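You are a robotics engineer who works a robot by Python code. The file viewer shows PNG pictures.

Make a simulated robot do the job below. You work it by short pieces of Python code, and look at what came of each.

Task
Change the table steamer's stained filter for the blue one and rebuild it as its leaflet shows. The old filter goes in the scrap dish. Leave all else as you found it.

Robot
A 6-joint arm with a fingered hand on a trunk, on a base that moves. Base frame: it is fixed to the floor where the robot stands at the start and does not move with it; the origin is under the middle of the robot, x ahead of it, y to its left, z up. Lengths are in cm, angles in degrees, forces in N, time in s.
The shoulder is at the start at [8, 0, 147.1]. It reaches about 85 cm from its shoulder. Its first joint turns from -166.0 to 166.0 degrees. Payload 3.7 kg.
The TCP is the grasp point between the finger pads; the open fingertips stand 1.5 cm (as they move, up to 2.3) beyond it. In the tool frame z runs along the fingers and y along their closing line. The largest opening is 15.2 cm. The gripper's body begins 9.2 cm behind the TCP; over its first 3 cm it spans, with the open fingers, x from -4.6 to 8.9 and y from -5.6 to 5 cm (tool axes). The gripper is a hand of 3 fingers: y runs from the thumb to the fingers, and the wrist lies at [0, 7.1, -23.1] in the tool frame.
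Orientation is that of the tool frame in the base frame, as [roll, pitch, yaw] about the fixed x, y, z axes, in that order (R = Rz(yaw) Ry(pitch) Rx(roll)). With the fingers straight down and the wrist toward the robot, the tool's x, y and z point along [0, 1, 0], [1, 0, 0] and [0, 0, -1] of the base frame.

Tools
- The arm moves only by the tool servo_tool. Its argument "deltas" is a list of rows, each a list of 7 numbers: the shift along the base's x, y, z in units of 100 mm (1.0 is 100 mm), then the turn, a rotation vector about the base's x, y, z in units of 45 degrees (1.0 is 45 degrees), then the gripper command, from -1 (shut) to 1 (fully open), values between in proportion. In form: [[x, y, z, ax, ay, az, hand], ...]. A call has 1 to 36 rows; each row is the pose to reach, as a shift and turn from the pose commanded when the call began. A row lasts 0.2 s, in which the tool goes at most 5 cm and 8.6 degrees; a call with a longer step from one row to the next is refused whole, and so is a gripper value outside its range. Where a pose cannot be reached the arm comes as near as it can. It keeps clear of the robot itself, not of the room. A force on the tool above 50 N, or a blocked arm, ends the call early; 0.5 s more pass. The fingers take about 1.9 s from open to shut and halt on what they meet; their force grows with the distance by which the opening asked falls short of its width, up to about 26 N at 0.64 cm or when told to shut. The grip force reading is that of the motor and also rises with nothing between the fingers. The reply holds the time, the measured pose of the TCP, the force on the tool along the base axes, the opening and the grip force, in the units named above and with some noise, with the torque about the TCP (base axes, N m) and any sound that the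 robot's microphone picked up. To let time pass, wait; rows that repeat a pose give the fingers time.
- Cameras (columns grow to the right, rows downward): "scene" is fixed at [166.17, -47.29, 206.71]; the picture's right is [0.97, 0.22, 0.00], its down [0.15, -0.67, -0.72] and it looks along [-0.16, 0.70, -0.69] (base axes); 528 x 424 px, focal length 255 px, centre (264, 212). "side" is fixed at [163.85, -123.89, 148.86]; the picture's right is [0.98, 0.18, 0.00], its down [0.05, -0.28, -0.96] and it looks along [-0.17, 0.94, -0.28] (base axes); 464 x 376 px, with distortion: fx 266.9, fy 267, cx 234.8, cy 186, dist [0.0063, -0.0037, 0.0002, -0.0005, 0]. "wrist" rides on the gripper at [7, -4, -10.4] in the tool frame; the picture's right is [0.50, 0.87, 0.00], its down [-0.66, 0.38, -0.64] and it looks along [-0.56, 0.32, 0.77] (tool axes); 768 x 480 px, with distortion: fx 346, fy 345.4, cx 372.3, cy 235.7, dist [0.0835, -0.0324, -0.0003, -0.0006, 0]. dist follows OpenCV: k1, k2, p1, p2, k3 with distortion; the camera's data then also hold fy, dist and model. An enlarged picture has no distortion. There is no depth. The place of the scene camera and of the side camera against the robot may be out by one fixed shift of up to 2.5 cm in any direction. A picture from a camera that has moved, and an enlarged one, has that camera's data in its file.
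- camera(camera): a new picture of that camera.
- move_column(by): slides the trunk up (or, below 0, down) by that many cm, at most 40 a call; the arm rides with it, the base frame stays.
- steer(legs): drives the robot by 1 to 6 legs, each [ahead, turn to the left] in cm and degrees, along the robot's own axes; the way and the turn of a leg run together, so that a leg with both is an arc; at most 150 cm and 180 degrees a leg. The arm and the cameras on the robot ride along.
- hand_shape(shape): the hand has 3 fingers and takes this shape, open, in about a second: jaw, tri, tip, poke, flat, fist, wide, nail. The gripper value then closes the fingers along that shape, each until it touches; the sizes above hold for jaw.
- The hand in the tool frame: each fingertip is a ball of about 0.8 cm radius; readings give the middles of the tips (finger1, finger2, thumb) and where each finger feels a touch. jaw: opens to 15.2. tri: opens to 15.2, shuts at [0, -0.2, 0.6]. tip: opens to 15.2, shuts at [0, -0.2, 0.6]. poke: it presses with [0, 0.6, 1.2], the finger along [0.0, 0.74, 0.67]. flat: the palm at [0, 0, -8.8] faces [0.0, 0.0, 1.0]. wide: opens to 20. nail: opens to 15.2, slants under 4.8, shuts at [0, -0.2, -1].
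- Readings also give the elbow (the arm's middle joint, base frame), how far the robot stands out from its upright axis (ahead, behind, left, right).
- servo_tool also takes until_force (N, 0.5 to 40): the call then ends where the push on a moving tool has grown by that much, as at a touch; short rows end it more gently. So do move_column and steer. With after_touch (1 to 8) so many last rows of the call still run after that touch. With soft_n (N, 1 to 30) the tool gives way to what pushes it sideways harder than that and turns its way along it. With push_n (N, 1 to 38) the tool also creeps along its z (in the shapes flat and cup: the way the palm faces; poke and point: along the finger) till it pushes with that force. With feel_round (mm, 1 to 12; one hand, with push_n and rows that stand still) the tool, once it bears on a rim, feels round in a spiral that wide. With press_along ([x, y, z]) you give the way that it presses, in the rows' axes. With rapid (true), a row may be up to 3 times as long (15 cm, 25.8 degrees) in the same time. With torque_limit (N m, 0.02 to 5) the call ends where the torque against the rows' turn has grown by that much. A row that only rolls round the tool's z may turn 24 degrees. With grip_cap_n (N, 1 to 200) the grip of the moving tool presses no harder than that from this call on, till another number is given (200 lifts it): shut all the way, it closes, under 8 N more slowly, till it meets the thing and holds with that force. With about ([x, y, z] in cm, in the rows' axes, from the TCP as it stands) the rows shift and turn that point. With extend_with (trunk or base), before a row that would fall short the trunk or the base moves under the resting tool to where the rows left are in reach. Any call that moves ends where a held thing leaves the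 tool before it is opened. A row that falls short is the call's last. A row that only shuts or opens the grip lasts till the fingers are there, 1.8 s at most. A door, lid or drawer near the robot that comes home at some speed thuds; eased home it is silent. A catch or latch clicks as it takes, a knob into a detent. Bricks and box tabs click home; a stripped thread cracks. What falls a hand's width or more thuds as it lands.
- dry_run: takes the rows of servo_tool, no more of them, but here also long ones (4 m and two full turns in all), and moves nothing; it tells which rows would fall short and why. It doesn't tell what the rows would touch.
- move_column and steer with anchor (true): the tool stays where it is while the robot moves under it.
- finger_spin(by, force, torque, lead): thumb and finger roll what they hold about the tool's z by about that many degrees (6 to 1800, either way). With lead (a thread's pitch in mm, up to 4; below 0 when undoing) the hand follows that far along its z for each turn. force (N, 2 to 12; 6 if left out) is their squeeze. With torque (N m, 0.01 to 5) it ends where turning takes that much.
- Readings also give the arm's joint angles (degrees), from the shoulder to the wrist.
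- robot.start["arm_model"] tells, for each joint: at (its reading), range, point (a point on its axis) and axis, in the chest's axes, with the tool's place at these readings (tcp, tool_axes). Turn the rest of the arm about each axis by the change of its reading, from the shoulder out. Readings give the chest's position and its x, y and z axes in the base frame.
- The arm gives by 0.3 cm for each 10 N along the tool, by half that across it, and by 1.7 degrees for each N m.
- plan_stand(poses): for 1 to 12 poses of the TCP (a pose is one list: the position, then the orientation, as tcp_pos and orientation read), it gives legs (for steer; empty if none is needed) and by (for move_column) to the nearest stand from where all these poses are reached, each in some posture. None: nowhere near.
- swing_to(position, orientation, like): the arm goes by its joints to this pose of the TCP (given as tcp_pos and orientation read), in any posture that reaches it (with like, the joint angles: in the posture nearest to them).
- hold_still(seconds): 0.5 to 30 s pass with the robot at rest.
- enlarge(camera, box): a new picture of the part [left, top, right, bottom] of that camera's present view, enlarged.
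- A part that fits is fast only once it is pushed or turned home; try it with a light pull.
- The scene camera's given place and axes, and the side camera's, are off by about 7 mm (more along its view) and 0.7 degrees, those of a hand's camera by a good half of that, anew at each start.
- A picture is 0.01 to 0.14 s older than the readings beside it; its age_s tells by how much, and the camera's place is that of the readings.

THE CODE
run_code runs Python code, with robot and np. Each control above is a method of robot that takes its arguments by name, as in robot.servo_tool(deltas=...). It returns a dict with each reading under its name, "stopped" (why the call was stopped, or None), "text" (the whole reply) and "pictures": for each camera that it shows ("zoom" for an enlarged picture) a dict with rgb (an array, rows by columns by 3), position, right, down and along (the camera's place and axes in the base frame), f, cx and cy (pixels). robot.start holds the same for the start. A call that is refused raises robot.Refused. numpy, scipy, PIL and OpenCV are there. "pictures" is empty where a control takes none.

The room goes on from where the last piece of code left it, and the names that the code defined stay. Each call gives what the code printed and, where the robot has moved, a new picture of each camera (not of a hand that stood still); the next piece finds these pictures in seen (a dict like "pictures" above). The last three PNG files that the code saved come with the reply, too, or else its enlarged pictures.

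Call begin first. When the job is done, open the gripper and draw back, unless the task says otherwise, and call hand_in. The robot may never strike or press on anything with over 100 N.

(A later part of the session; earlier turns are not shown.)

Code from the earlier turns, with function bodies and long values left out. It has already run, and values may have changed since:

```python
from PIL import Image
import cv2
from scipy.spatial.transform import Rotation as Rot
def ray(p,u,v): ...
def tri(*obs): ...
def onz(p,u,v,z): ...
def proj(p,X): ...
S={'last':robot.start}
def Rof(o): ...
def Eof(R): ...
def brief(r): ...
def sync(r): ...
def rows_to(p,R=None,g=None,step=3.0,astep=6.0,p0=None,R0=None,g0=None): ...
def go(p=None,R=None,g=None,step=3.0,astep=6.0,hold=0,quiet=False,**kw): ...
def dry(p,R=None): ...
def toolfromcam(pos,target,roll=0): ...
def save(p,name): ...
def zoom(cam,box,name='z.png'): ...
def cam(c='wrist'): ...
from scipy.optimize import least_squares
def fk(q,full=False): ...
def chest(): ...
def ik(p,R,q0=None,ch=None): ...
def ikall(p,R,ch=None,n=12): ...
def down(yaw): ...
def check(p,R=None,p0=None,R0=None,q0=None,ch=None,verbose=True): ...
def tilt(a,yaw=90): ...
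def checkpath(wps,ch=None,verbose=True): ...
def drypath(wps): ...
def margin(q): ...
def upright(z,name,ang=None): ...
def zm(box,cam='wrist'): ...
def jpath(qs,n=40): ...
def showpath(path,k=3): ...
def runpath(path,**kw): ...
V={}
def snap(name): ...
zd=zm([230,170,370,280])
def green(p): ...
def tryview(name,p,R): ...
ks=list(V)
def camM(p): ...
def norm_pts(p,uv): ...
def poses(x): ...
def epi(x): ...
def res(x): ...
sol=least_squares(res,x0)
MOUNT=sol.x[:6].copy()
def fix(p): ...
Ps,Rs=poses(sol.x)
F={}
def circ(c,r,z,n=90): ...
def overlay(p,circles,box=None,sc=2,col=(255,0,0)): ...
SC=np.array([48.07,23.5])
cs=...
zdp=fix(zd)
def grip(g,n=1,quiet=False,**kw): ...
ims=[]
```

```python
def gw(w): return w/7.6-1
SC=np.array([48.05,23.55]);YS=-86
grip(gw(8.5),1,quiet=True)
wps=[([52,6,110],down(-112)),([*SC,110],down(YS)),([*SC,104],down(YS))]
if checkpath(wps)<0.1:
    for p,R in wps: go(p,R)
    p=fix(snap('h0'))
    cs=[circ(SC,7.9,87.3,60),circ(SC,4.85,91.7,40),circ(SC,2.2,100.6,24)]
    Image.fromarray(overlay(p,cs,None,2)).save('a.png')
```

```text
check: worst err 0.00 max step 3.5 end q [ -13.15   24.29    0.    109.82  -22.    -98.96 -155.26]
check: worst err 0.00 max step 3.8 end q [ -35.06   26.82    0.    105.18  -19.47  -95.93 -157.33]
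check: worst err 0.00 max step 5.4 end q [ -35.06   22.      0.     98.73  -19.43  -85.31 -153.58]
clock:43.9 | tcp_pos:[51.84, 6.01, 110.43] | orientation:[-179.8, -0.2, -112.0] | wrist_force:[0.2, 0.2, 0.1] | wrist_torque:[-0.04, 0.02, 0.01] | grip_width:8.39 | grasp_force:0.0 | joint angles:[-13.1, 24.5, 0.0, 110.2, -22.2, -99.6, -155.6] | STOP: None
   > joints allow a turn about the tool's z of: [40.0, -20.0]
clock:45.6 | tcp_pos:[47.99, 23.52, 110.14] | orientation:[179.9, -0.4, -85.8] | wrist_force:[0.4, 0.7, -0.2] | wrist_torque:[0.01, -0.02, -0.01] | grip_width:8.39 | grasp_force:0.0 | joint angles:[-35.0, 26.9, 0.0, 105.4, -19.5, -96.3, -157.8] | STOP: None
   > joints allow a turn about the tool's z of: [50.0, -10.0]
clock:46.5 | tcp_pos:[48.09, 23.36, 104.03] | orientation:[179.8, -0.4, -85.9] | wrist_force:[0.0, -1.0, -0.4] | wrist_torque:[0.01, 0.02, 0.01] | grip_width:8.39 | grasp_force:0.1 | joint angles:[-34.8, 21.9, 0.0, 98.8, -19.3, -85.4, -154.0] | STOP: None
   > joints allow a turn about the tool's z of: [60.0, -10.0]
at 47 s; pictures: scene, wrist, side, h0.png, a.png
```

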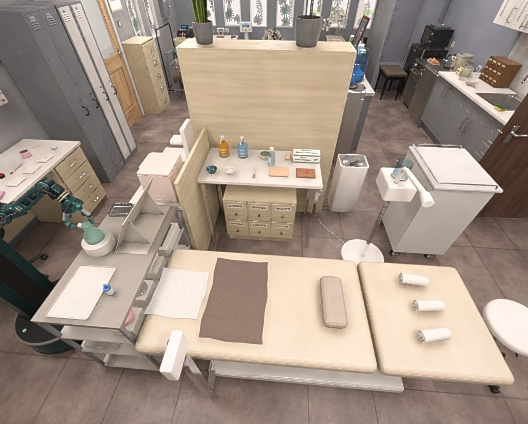

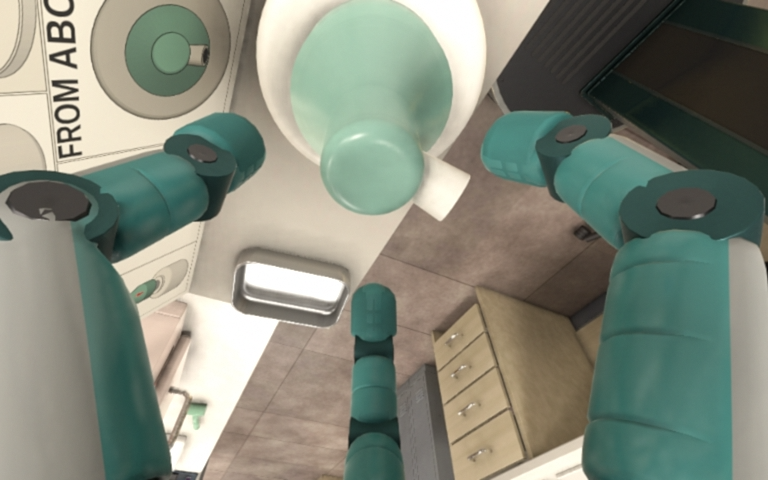

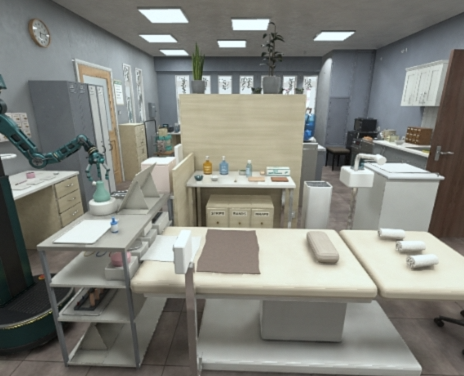

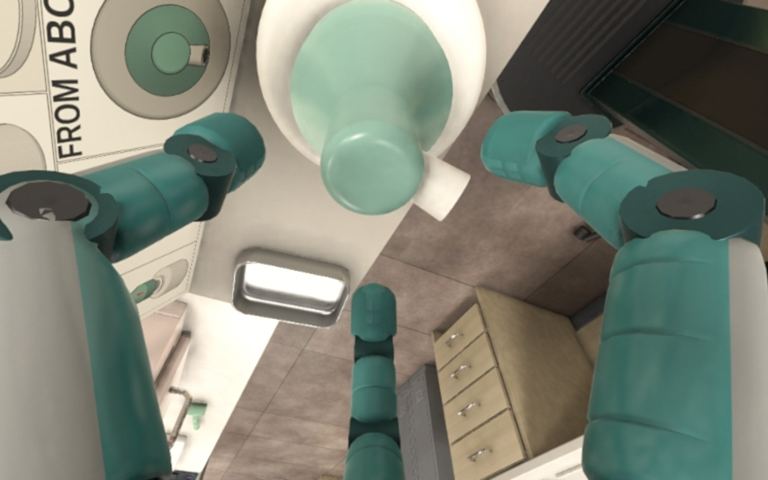

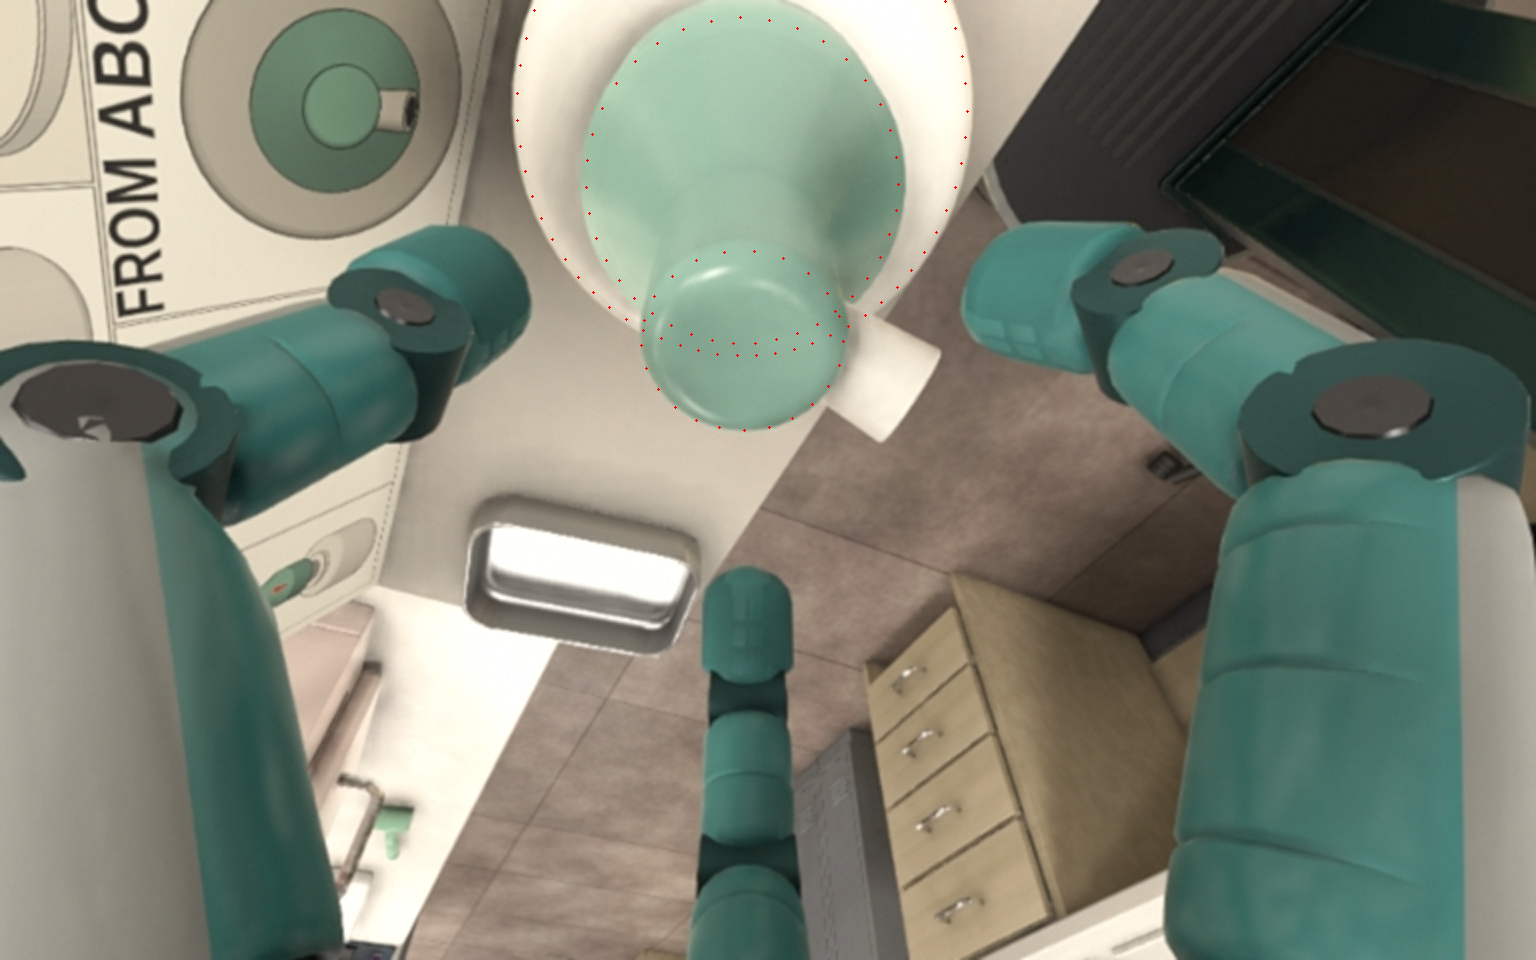

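```python
def still(t=0.8,show=True):
    r=robot.hold_still(seconds=t);S['last']=r
    if show: print('still',r['tcp_pos'],r['orientation'],'F',r.get('mean force'),'T',r['wrist_torque'],'w',r['grip_width'],'gf',r['grasp_force'])
    return r
r=still();print(r['text'])
go([*SC,98.6],step=1.5,until_force=4)
grip(gw(5.4),1)
r=grip(-1,2,grip_cap_n=14)
r=still();print(r['text'])
```

```text
still [48.07, 23.36, 104.02] [179.9, -0.3, -85.9] F [-0.22, -0.14, -0.2] T [-0.02, 0.01, 0.0] w 8.39 gf 0.0
clock: 47.8
tcp_pos: [48.07, 23.36, 104.02]
orientation: [179.9, -0.3, -85.9]
wrist_force: [0.6, -0.3, 0.4]
mean force: [-0.22, -0.14, -0.2]
wrist_torque: [-0.02, 0.01, 0.0]
grip_width: 8.39
grasp_force: 0.0
shape: jaw
fingertips: [[4.36, 2.48, 0.59], [-4.43, 2.54, 0.61], [0.05, -5.11, 0.6]]
joint angles: [-34.8, 21.8, 0.0, 98.9, -19.3, -85.4, -154.0]
elbow: [20.97, 8.98, 116.81]
trunk travel left (down, up): [-83.1, 0.9]
robot x, y, heading: [-0.13, 0.15, 0.1]
stands out: [56.4, 26.8, 30.7, 30.4]
chest position: [-0.01, -0.09, 147.03]
chest axes: [[1.0, 0.0, 0.0], [0.0, 1.0, -0.0001], [0.0, 0.0001, 1.0]]
clock:50.5 | tcp_pos:[48.01, 23.53, 98.72] | orientation:[179.9, -0.3, -85.9] | wrist_force:[0.2, -0.5, -0.7] | wrist_torque:[0.01, 0.0, -0.04] | grip_width:8.39 | grasp_force:0.0 | joint angles:[-35.0, 19.1, 0.0, 91.2, -20.0, -75.6, -150.3] | STOP: None
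   > joints allow a turn about the tool's z of: [80.0, -20.0]
clock:51.5 | tcp_pos:[48.01, 23.53, 98.73] | orientation:[179.9, -0.3, -85.9] | wrist_force:[-1.1, 0.1, 0.3] | wrist_torque:[0.04, 0.03, 0.0] | grip_width:5.4 | grasp_force:0.1 | joint angles:[-35.0, 19.1, 0.0, 91.2, -20.0, -75.6, -150.3] | STOP: None
   > mean force: [-0.08, 0.02, 0.21]
   > joints allow a turn about the tool's z of: [80.0, -20.0]
   tips [[2.73, 1.64, 0.47], [-2.76, 1.62, 0.48], [-0.01, -3.26, 0.49]]
clock:52.8 | tcp_pos:[48.03, 23.52, 98.69] | orientation:[179.9, -0.2, -86.0] | wrist_force:[0.2, -0.3, -0.5] | wrist_torque:[-0.02, -0.03, -0.1] | grip_width:4.01 | grasp_force:14.3 | joint angles:[-35.0, 19.1, 0.0, 91.2, -20.1, -75.5, -150.2] | STOP: None
   > mean force: [-0.04, 0.14, 0.24]
   > touch: [[1.99, 1.06, 0.58], [-1.64, 1.07, 0.55], [-0.15, -2.34, 0.52]]
   > joints allow a turn about the tool's z of: [80.0, -20.0]
   tips [[2.51, 1.38, 0.62], [-2.15, 1.29, 0.59], [-0.01, -2.96, 0.66]]
still [48.03, 23.52, 98.69] [179.9, -0.2, -86.0] F [0.37, -0.35, 0.22] T [-0.02, -0.03, -0.09] w 4.01 gf 14.4
clock: 53.6
tcp_pos: [48.03, 23.52, 98.69]
orientation: [179.9, -0.2, -86.0]
wrist_force: [0.4, -0.5, 0.4]
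mean force: [0.37, -0.35, 0.22]
wrist_torque: [-0.02, -0.03, -0.09]
grip_width: 4.01
grasp_force: 14.4
shape: jaw
fingertips: [[2.51, 1.38, 0.62], [-2.15, 1.29, 0.59], [0.01, -2.96, 0.52]]
touch: [[2.0, 1.08, 0.63], [-1.68, 1.08, 0.53], [-0.07, -2.42, 0.69]]
joint angles: [-35.0, 19.1, 0.0, 91.1, -20.2, -75.6, -150.2]
elbow: [19.96, 8.39, 115.92]
trunk travel left (down, up): [-83.1, 0.9]
robot x, y, heading: [-0.13, 0.15, 0.1]
stands out: [55.3, 26.8, 30.4, 30.4]
chest position: [0.02, -0.09, 147.03]
chest axes: [[1.0, 0.0, -0.0002], [0.0, 1.0, -0.0001], [0.0002, 0.0001, 1.0]]
at 54 s; pictures: scene, wrist, side
```

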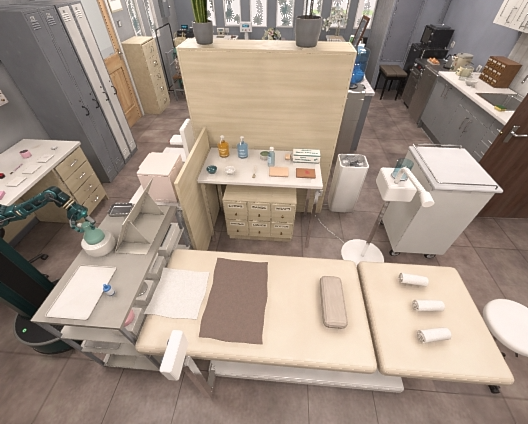

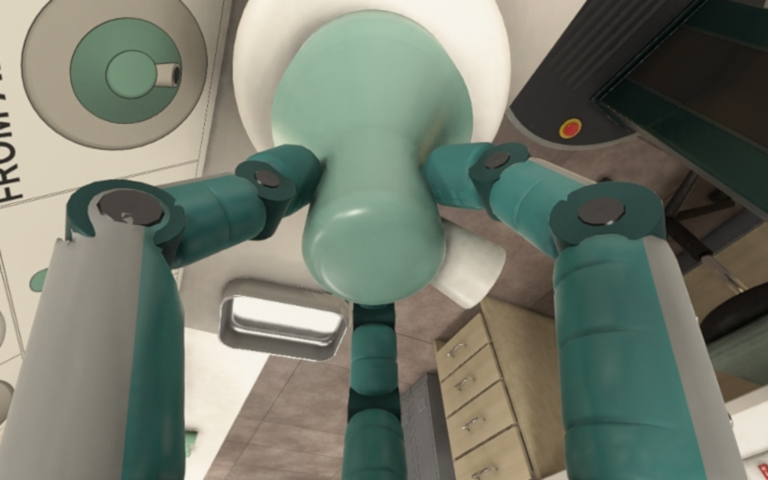

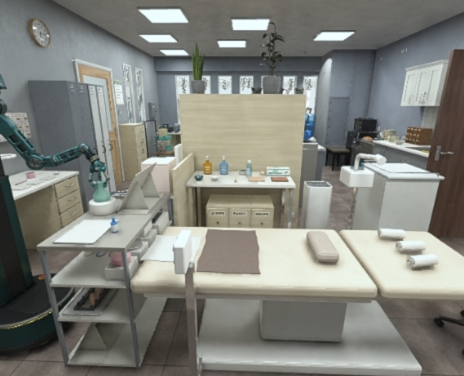

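```python
def tipcentre(r):
    T=np.array(r['fingertips'])[:,:2];A_=2*(T[1:]-T[0]);b_=(T[1:]**2).sum(1)-(T[0]**2).sum();c_=np.linalg.solve(A_,b_);return c_,np.linalg.norm(T[0]-c_)
print(tipcentre(r))
HG=fix(snap('hg'))
r=go([*SC,99.8],step=0.3,until_force=8)
r=still();print(tipcentre(r))
z=robot.enlarge(camera='side',box=[70,160,140,220])['pictures']['zoom'];save(z,'a.png')
```

```text
(array([ 0.21, -0.18]), np.float64(2.782362736443091))
clock:55.6 | tcp_pos:[48.07, 23.46, 99.93] | orientation:[179.9, -0.1, -85.9] | wrist_force:[0.6, 0.4, -0.7] | wrist_torque:[-0.01, 0.01, -0.02] | grip_width:3.96 | grasp_force:14.5 | joint angles:[-35.0, 19.7, 0.0, 93.0, -19.8, -77.8, -151.2] | STOP: None
   > touch: [[1.99, 1.09, 0.71], [-1.6, 1.0, 0.57], [-0.11, -2.31, 0.65]]
   > joints allow a turn about the tool's z of: [80.0, -20.0]
   > heard: pop
still [48.09, 23.47, 99.89] [179.9, -0.1, -85.9] F [0.07, 0.16, -0.4] T [-0.01, -0.02, -0.03] w 3.97 gf 13.6
(array([ 0.2 , -0.12]), np.float64(2.7442514393756583))
at 56 s; pictures: scene, wrist, side, hg.png, a.png
```

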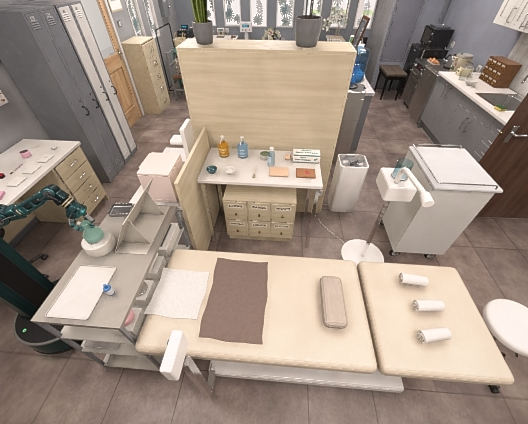

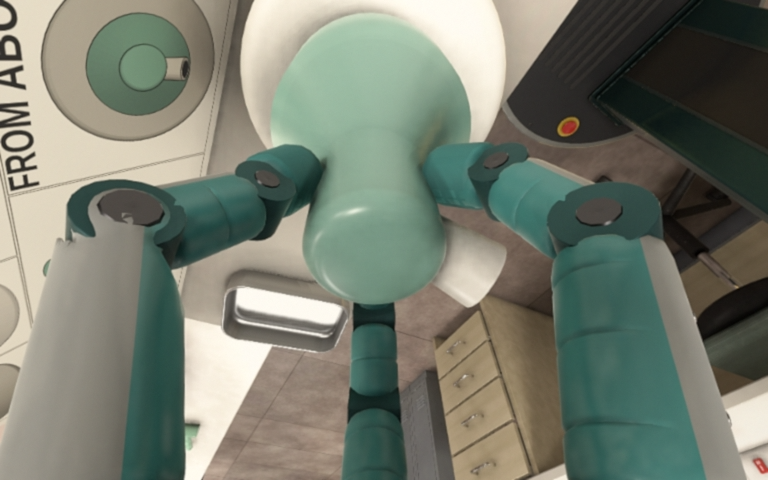

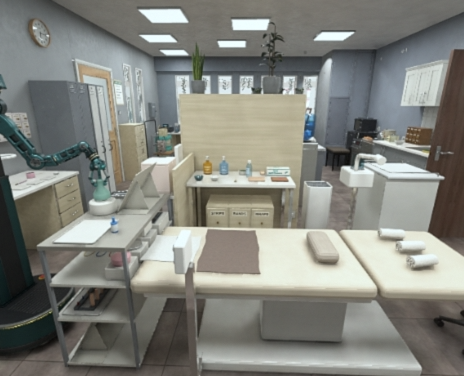

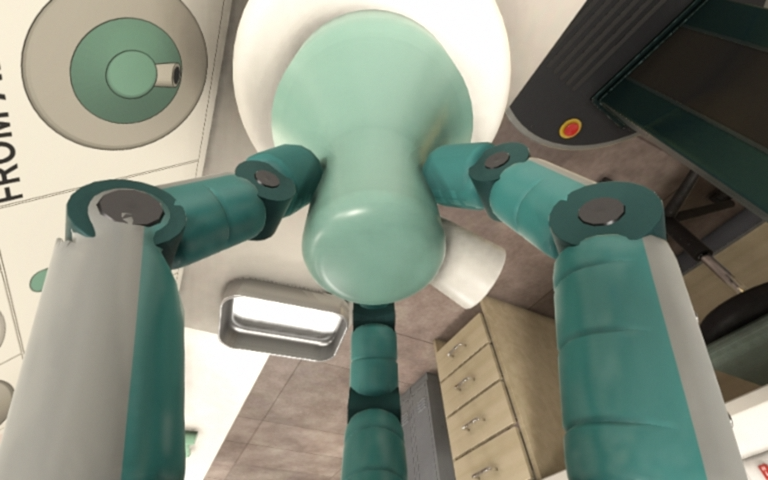

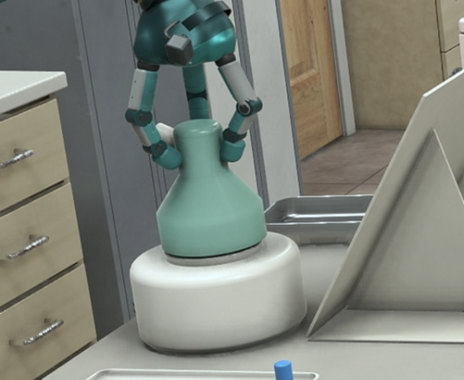

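```python
r=go([*SC,111],step=1.0,until_force=5)
r=still()
z=robot.enlarge(camera='side',box=[65,150,145,220])['pictures']['zoom'];save(z,'a.png');ZS1=z
z=robot.enlarge(camera='scene',box=[60,190,130,260])['pictures']['zoom'];save(z,'b.png')
```

```text
clock:61.4 | tcp_pos:[48.03, 23.37, 111.18] | orientation:[179.9, -0.1, -85.9] | wrist_force:[0.5, 0.3, -0.1] | wrist_torque:[0.0, 0.03, -0.01] | grip_width:4.03 | grasp_force:13.4 | joint angles:[-34.9, 27.7, 0.0, 106.4, -19.5, -98.0, -158.4] | STOP: None
   > touch: [[2.04, 1.07, 0.7], [-1.72, 1.09, 0.68], [-0.1, -2.47, 0.59]]
   > joints allow a turn about the tool's z of: [50.0, -10.0]
still [48.03, 23.38, 111.18] [179.9, -0.1, -85.9] F [-0.01, -0.06, -0.61] T [-0.03, 0.04, -0.02] w 4.0 gf 14.2
at 62 s; pictures: scene, wrist, side, a.png, b.png
```

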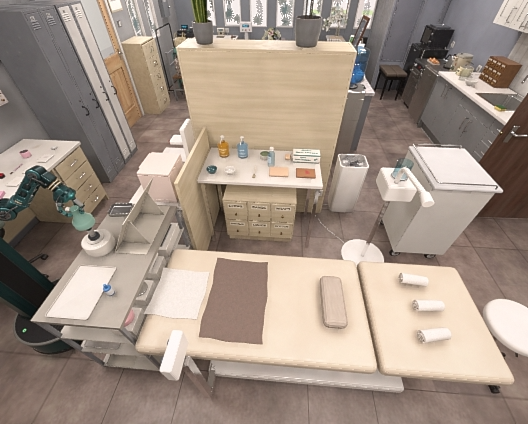

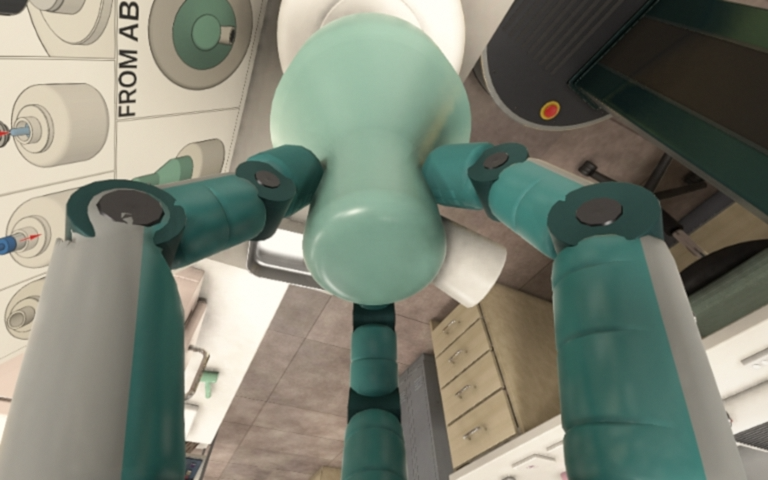

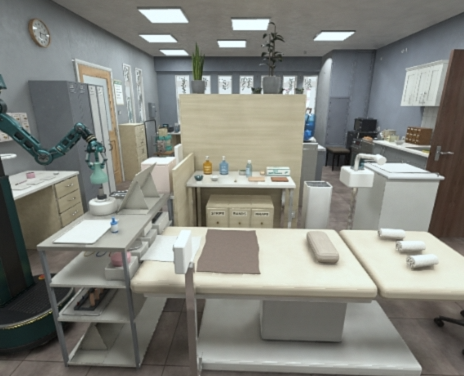

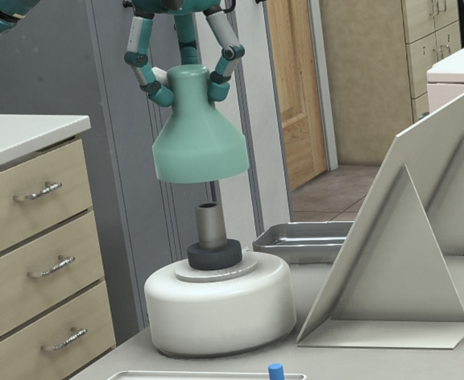

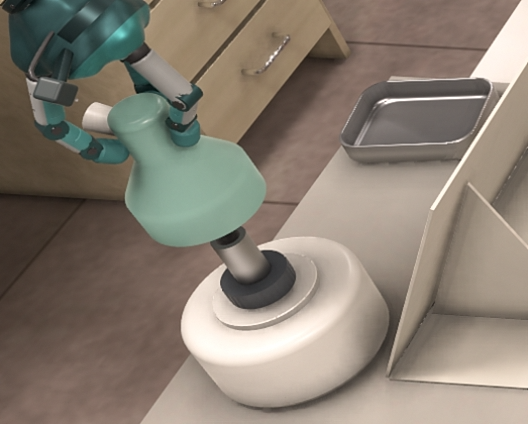

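```python
HP_=np.array([56,-11.5]);YH=-130
wps=[([52,6,111],down(-112)),([*HP_,104],down(YH)),([*HP_,93],down(YH)),([*HP_,89],down(YH))]
if checkpath(wps)<0.1:
    for p,R in wps[:3]: go(p,R,step=2.5,astep=4)
    still()
    r=go([*HP_,89.5],step=0.3,until_force=2)
    still()
    z=robot.enlarge(camera='side',box=[40,180,130,255])['pictures']['zoom'];save(z,'a.png')
```

```text
check: worst err 0.00 max step 3.8 end q [ -13.13   25.3     0.    110.71  -22.1  -100.72 -156.  ]
check: worst err 0.00 max step 4.2 end q [   9.16   26.43    0.     91.21  -19.41  -82.32 -152.72]
check: worst err 0.00 max step 5.9 end q [   9.16   23.37    0.     72.02  -22.02  -61.47 -144.49]
check: worst err 0.00 max step 5.5 end q [   9.16   24.38    0.     61.6   -24.42  -52.82 -140.07]
clock:64.5 | tcp_pos:[52.15, 6.02, 111.13] | orientation:[-179.9, -0.2, -111.9] | wrist_force:[-0.3, 0.2, -1.0] | wrist_torque:[-0.01, 0.0, 0.02] | grip_width:4.0 | grasp_force:14.1 | joint angles:[-13.0, 25.5, 0.0, 110.5, -22.2, -100.7, -156.2] | STOP: None
   > touch: [[1.93, 1.09, 0.69], [-1.75, 1.14, 0.62], [-0.14, -2.34, 0.59]]
   > joints allow a turn about the tool's z of: [40.0, -20.0]
clock:66.7 | tcp_pos:[55.71, -11.66, 103.98] | orientation:[179.8, -0.1, -129.9] | wrist_force:[0.8, -0.4, -0.6] | wrist_torque:[0.01, -0.03, -0.01] | grip_width:4.0 | grasp_force:14.1 | joint angles:[9.6, 26.2, 0.0, 91.5, -19.1, -82.4, -153.3] | STOP: None
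   > touch: [[2.0, 1.11, 0.74], [-1.65, 1.12, 0.65], [-0.17, -2.42, 0.54]]
   > joints allow a turn about the tool's z of: [70.0, -10.0]
clock:68.2 | tcp_pos:[55.97, -11.49, 93.04] | orientation:[179.7, -0.2, -129.9] | wrist_force:[0.1, 0.3, -0.6] | wrist_torque:[0.02, 0.03, 0.01] | grip_width:3.98 | grasp_force:13.9 | joint angles:[9.3, 23.3, 0.0, 72.0, -21.9, -61.6, -144.9] | STOP: None
   > touch: [[2.02, 1.06, 0.67], [-1.67, 1.13, 0.61], [-0.08, -2.43, 0.55]]
   > joints allow a turn about the tool's z of: [80.0, -20.0]
still [55.94, -11.49, 93.09] [179.8, -0.1, -129.9] F [0.06, -0.18, -0.63] T [-0.01, 0.0, 0.0] w 3.98 gf 13.9
clock:71.7 | tcp_pos:[55.79, -11.61, 90.46] | orientation:[179.8, -0.2, -129.9] | wrist_force:[-0.1, 0.4, 0.7] | wrist_torque:[0.0, 0.01, -0.05] | grip_width:3.99 | grasp_force:13.9 | joint angles:[9.4, 23.9, 0.0, 65.8, -23.2, -56.3, -142.4] | STOP: stopped in row 11: the force on the tool changed by as much as was asked; the commanded pose now lies on the row's line, as far along as the tool got
   > touch: [[1.92, 1.13, 0.71], [-1.85, 1.06, 0.57], [-0.02, -2.47, 0.65]]
   > joints allow a turn about the tool's z of: [70.0, -20.0]
   > stopped in row 11: the force on the tool changed by as much as was asked; the commanded pose now lies on the row's line, as far along as the tool got
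still [55.78, -11.61, 90.46] [179.8, -0.2, -129.9] F [0.29, 0.18, 0.68] T [0.0, -0.01, 0.0] w 3.99 gf 14.0
at 72 s; pictures: scene, wrist, side, a.png
```

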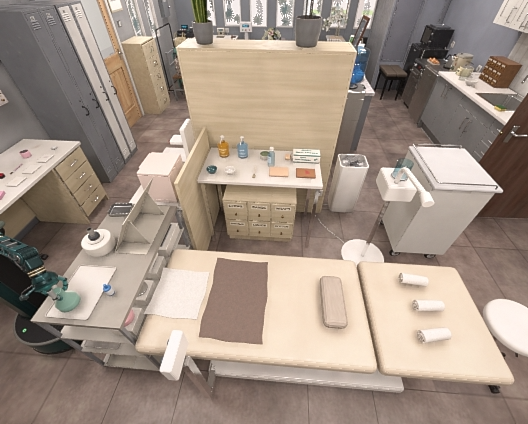

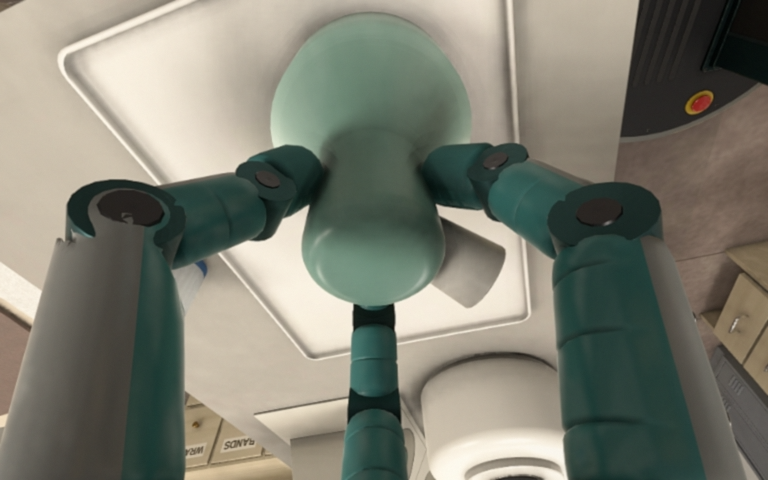

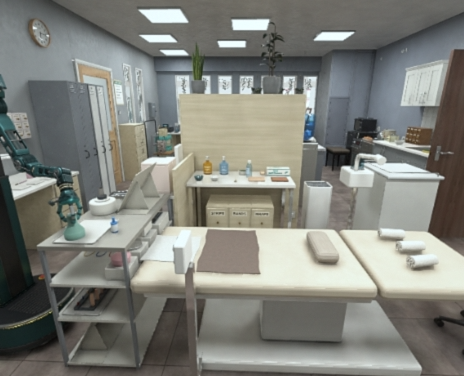

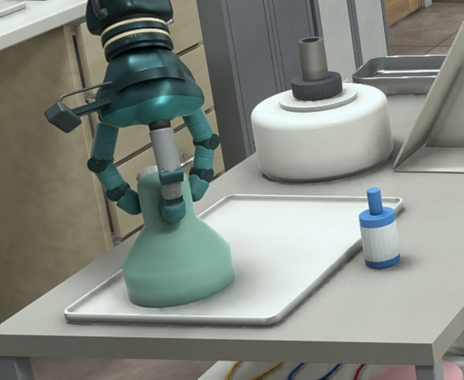

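```python
HOOD_SET=(np.array(S['last']['tcp_pos']),Rof(S['last']['orientation']))
grip(gw(5.5),1,quiet=True);grip(gw(8.5),1)
go([55.8,-11.6,103],step=2,until_force=5)
wps=[([52,10,104],down(-110))]
if checkpath(wps)<0.1:
    go(*wps[0]);snap('r0');zr0=fix(zm([290,150,450,330]));save(zr0,'a.png')
wps=[([*SC,102],down(YS))]
if checkpath(wps)<0.1:
    go(*wps[0]);snap('r1');zr1=fix(zm([270,20,480,200]));save(zr1,'b.png')
```

```text
clock:74.4 | tcp_pos:[55.78, -11.61, 90.44] | orientation:[179.8, -0.1, -129.9] | wrist_force:[-0.2, 0.3, 0.6] | wrist_torque:[-0.03, 0.03, -0.02] | grip_width:8.43 | grasp_force:0.2 | joint angles:[9.4, 23.8, 0.0, 65.8, -23.1, -56.2, -142.4] | STOP: None
   > mean force: [0.21, -0.04, -0.1]
   > joints allow a turn about the tool's z of: [70.0, -20.0]
   tips [[4.17, 2.45, 0.6], [-4.32, 2.5, 0.56], [-0.02, -5.13, 0.59]]
clock:79.9 | tcp_pos:[55.92, -11.4, 103.06] | orientation:[179.8, -0.1, -129.9] | wrist_force:[0.2, -0.2, 0.8] | wrist_torque:[-0.01, -0.01, 0.0] | grip_width:8.49 | grasp_force:0.0 | joint angles:[9.3, 25.9, 0.0, 90.0, -19.4, -80.6, -152.4] | STOP: None
   > joints allow a turn about the tool's z of: [80.0, -20.0]
check: worst err 0.00 max step 3.6 end q [ -18.53   20.59    0.    101.06  -23.61  -88.5  -147.96]
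clock:82.0 | tcp_pos:[52.29, 10.05, 104.34] | orientation:[-179.6, -0.1, -110.1] | wrist_force:[-0.2, 0.6, 0.3] | wrist_torque:[-0.01, 0.01, 0.01] | grip_width:8.48 | grasp_force:0.0 | joint angles:[-18.5, 21.0, 0.0, 100.9, -23.9, -88.5, -148.1] | STOP: None
   > joints allow a turn about the tool's z of: [60.0, -20.0]
check: worst err 0.00 max step 3.4 end q [ -34.89   20.56    0.     96.27  -19.46  -81.57 -152.39]
clock:84.0 | tcp_pos:[48.2, 23.57, 102.03] | orientation:[180.0, -0.2, -86.2] | wrist_force:[0.4, -0.2, 0.2] | wrist_torque:[-0.01, -0.01, 0.02] | grip_width:8.48 | grasp_force:0.1 | joint angles:[-34.9, 20.9, 0.0, 95.8, -19.8, -81.6, -152.3] | STOP: None
   > joints allow a turn about the tool's z of: [70.0, -10.0]
at 84 s; pictures: scene, wrist, side, a.png, r1.png, b.png
```

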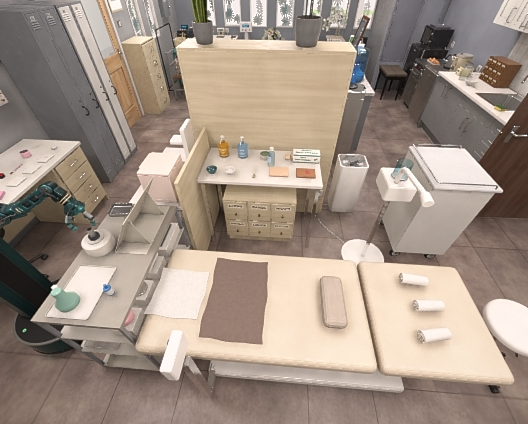

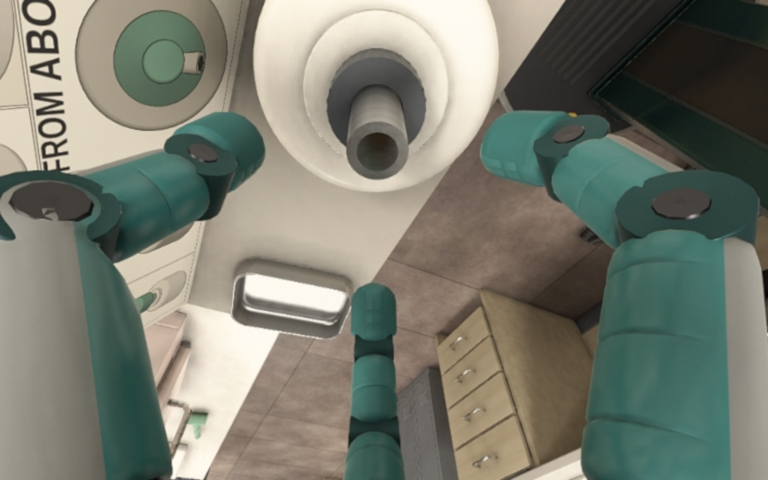

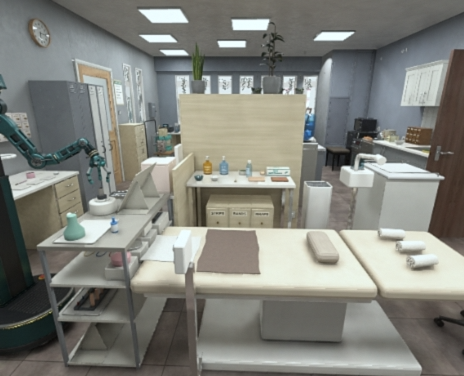

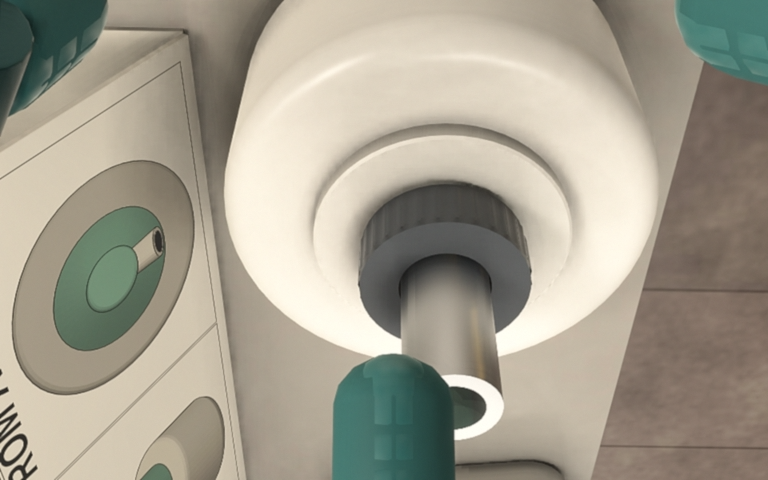

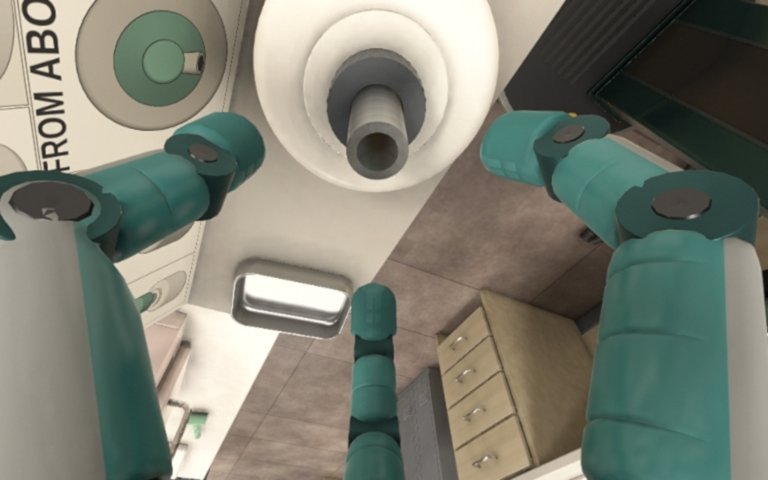

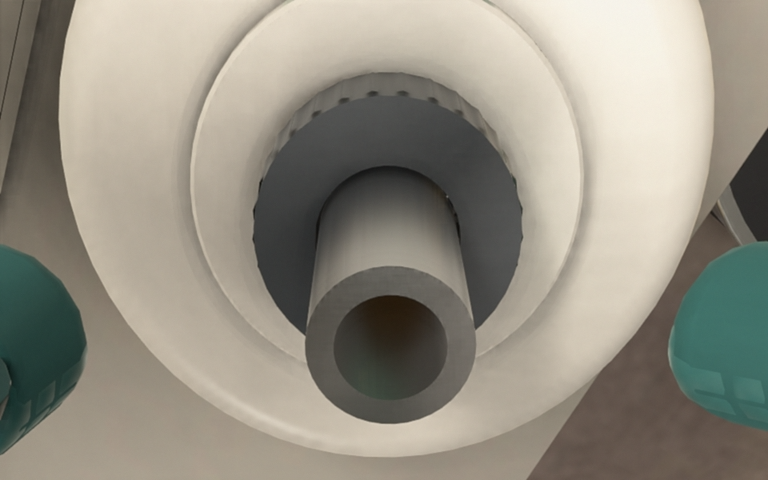

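```python
def fitc(obs,x0,fixed={}):
    names=['x','y','z','r'];free=[i for i,n in enumerate(names) if n not in fixed]
    def mk(v):
        x=np.array(x0,float);x[free]=v
        for n,val in fixed.items(): x[names.index(n)]=val
        return x
    def f(v):
        x=mk(v);return np.array([np.linalg.norm(onz(p,u,w,x[2])[:2]-x[:2])-x[3] for p,pts in obs for u,w in pts])
    s=least_squares(f,np.array(x0,float)[free]);return mk(s.x),float(np.sqrt(np.mean(s.fun**2)))
print('tube top',fitc([(zr1,[(305,345),(390,266),(476,345),(390,423),(330,290),(450,290),(330,401),(451,400)]),(zr0,[(453,374),(504,406),(460,439),(490,384),(490,429)])],[48,23.5,97,1.5]))
print('ring top',fitc([(zr1,[(388,95),(254,235),(523,232),(300,128),(478,130),(290,320),(490,318)]),(zr0,[(445,221),(360,280),(531,280),(385,238),(507,238),(385,326),(510,325)])],[48,23.5,91,2.8]))
print('disc top',fitc([(zr1,[(193,180),(582,180),(250,322),(527,320),(250,30),(520,30)]),(zr0,[(443,135),(314,238),(572,232),(350,170),(535,167),(345,302)])],[48,23.5,89,4.4]))
print('ring bottom',fitc([(zr1,[(388,72),(310,97),(465,96)]),(zr0,[(445,183),(390,198),(500,198)])],[48,23.5,89.5,2.8],{'x':48.1,'y':23.5}))
```

```text
tube top (array([48.01, 23.63, 96.7 ,  1.48]), 0.038082894513057804)
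ring top (array([48.03, 23.58, 91.58,  2.9 ]), 0.06162845231302651)
disc top (array([48.1 , 23.49, 89.52,  4.54]), 0.05952189338667339)
ring bottom (array([48.1 , 23.5 , 89.62,  2.82]), 0.03645000783690065)
at 84 s; pictures: none, as the robot has not moved
```

```python
def meas(n=3):
    P=[];Q=[]
    for i in range(n):
        r=robot.servo_tool(deltas=[[0,0,0,0,0,0,float(S['g'])]]);P.append(r['tcp_pos']);Q.append(Rof(r['orientation']))
    S['last']=r
    return np.mean(P,0),Rot.from_matrix(np.array(Q)).mean().as_matrix()
def exact(p,R=None,tol=0.06,it=4,axes=(1,1,1),show=True):
    p=np.array(p,float);R=S['R'] if R is None else R
    for i in range(it):
        m,Rm=meas(2);d=(p-m)*np.array(axes);rv=Rot.from_matrix(R@Rm.T).as_rotvec(degrees=True)
        if np.linalg.norm(d)<tol and np.linalg.norm(rv)<0.25: break
        assert np.linalg.norm(d)<1.5
        row=[float(x) for x in list(d/10*0.8)+list(rv/45*0.7)+[S['g']]]
        r=robot.servo_tool(deltas=[row,row]);S['last']=r
    m,Rm=meas(2);S['p']=np.where(np.array(axes)>0,p,m);S['R']=R.copy()
    if show: print('exact',m,Eof(Rm),'it',i)
    return m
SC=np.array([48.05,23.55]);YR=-100
grip(gw(7.2),1,quiet=True)
go([*SC,94],down(YR),quiet=True);exact([*SC,94],down(YR))
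r=go([*SC,91.4],step=0.4,until_force=2.5)
still()
z=robot.enlarge(camera='side',box=[75,170,135,220])['pictures']['zoom'];save(z,'a.png')
```

```text
exact [47.99 23.62 94.08] [-179.8    0.  -100.4] it 3
clock:93.5 | tcp_pos:[48.01, 23.56, 91.39] | orientation:[-179.8, 0.0, -100.4] | wrist_force:[-0.5, -0.1, -0.8] | wrist_torque:[0.03, 0.01, 0.0] | grip_width:7.28 | grasp_force:0.0 | joint angles:[-37.1, 20.2, 0.0, 73.6, -31.0, -67.4, -127.2] | STOP: None
   > joints allow a turn about the tool's z of: [80.0, -30.0]
still [48.01, 23.55, 91.41] [-179.8, 0.0, -100.4] F [0.28, 0.08, 0.08] T [0.02, 0.01, 0.02] w 7.28 gf 0.0
at 94 s; pictures: scene, wrist, side, a.png
```

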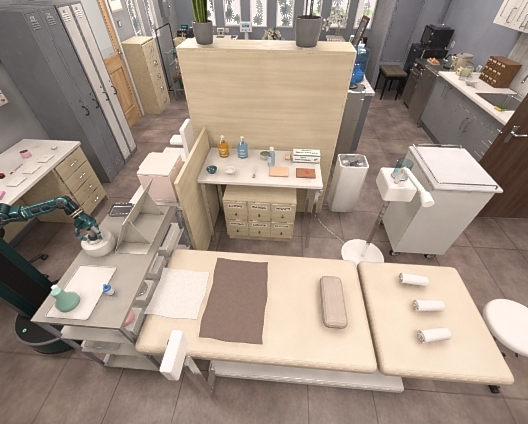

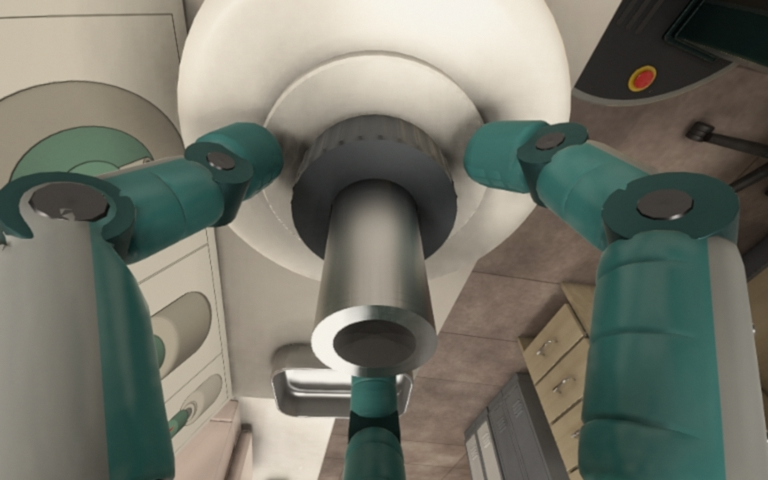

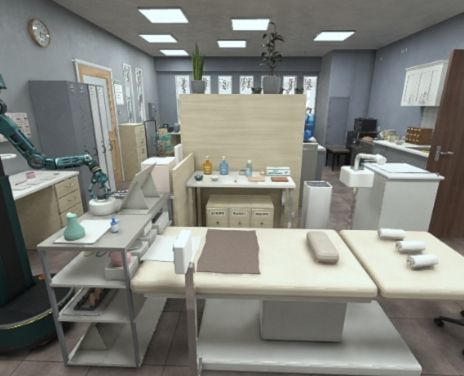

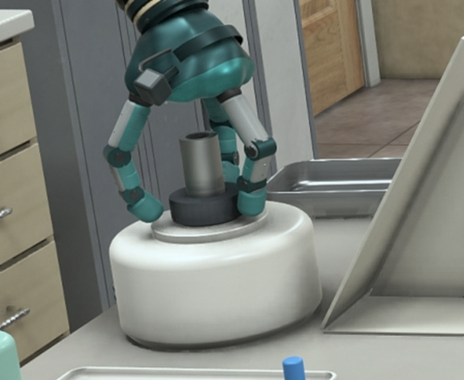

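```python
RG0=fix(snap('ring0'))
r=grip(-1,2,grip_cap_n=14);print(tipcentre(r));r=still()
RG1=fix(snap('ring1'))
for i in range(4):
    r=go(S['p']+[0,0,0.12],quiet=True,hold=1);print([l for l in r['text'].split('\n') if 'heard' in l]);r=still(0.5)
    if r['mean force'][2]<-5: break
```

```text
clock:96.3 | tcp_pos:[48.0, 23.59, 91.41] | orientation:[-179.8, 0.0, -100.4] | wrist_force:[0.1, 0.6, -0.4] | wrist_torque:[0.03, -0.01, 0.01] | grip_width:5.52 | grasp_force:14.3 | joint angles:[-37.1, 20.1, 0.0, 73.7, -31.0, -67.5, -127.2] | STOP: None
   > mean force: [0.0, -0.04, 0.08]
   > touch: [[2.7, 1.51, 0.62], [-2.14, 1.17, 0.61], [0.09, -2.99, 0.65]]
   > joints allow a turn about the tool's z of: [80.0, -30.0]
   tips [[3.2, 1.94, 0.63], [-2.69, 1.56, 0.52], [-0.01, -3.66, 0.64]]
(array([ 0.38, -0.16]), np.float64(3.518875483031812))
still [48.0, 23.59, 91.36] [-179.8, 0.0, -100.4] F [-0.01, 0.91, -0.15] T [0.01, -0.02, 0.04] w 5.38 gf 14.2
[]
still [48.0, 23.6, 91.39] [-179.9, -0.1, -100.4] F [-0.44, -0.03, -2.9] T [-0.04, -0.02, 0.01] w 5.38 gf 13.6
[]
still [48.01, 23.6, 91.42] [-179.9, -0.1, -100.4] F [-1.1, -0.15, -5.46] T [0.0, 0.0, 0.03] w 5.32 gf 14.0
at 100 s; pictures: scene, wrist, side, ring0.png, ring1.png
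```

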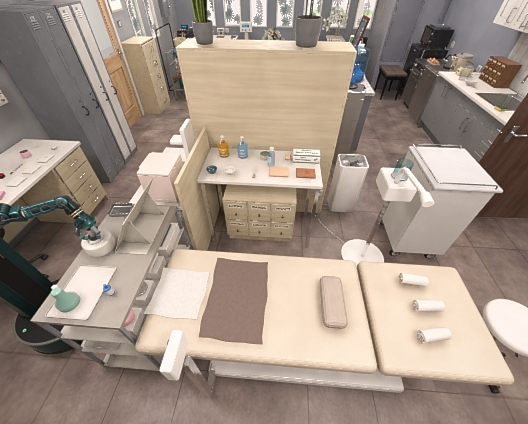

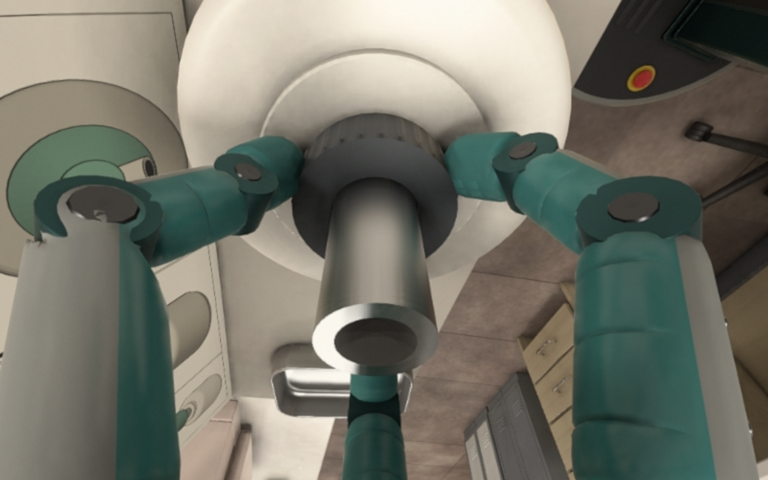

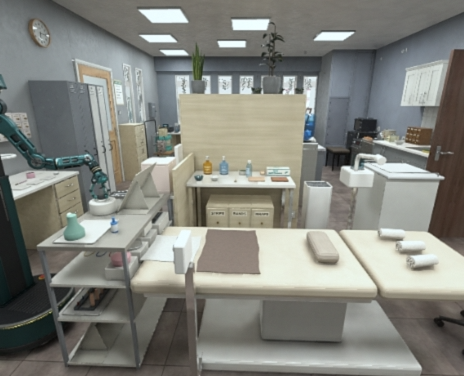

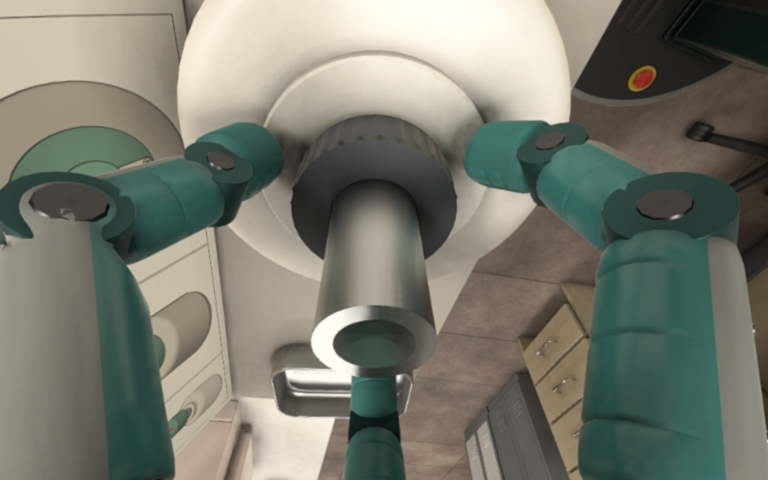

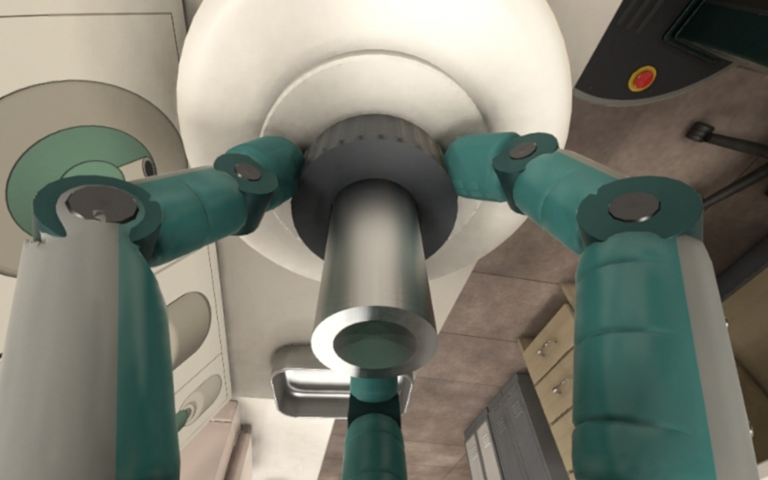

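```python
r=go(S['p']+[0,0,-0.24],quiet=True,hold=1);r=still(0.5)
cs=[circ([48.03,23.58],1.48,96.7,30),circ([48.03,23.58],2.85,91.58,50),circ([48.03,23.58],4.54,89.5,60)]
def tipsworld(r,p=None,R=None):
    R=Rof(r['orientation']);return np.array(r['tcp_pos'])+np.array(r['fingertips'])@R.T
zz=fix(zm([230,40,520,400]))
im=overlay(zz,cs+[tipsworld(r)],None,2);Image.fromarray(im).save('a.png')
print(tipsworld(r),tipcentre(r))
print(Rof(r['orientation']).T@(np.array(robot.camera(camera='wrist')['pictures']['wrist']['position'])-np.array(r['tcp_pos'])))
```

```text
still [48.01, 23.58, 91.37] [-179.8, 0.0, -100.4] F [-1.75, 1.21, 0.01] T [-0.01, 0.03, -0.03] w 5.35 gf 14.0
[[45.67 20.86 90.7 ]
 [47.06 26.44 90.79]
 [51.54 22.94 90.77]] (array([ 0.34, -0.2 ]), np.float64(3.4097861711934674))
[  6.73  -3.98 -10.4 ]
at 101 s; pictures: scene, wrist, side, a.png
```

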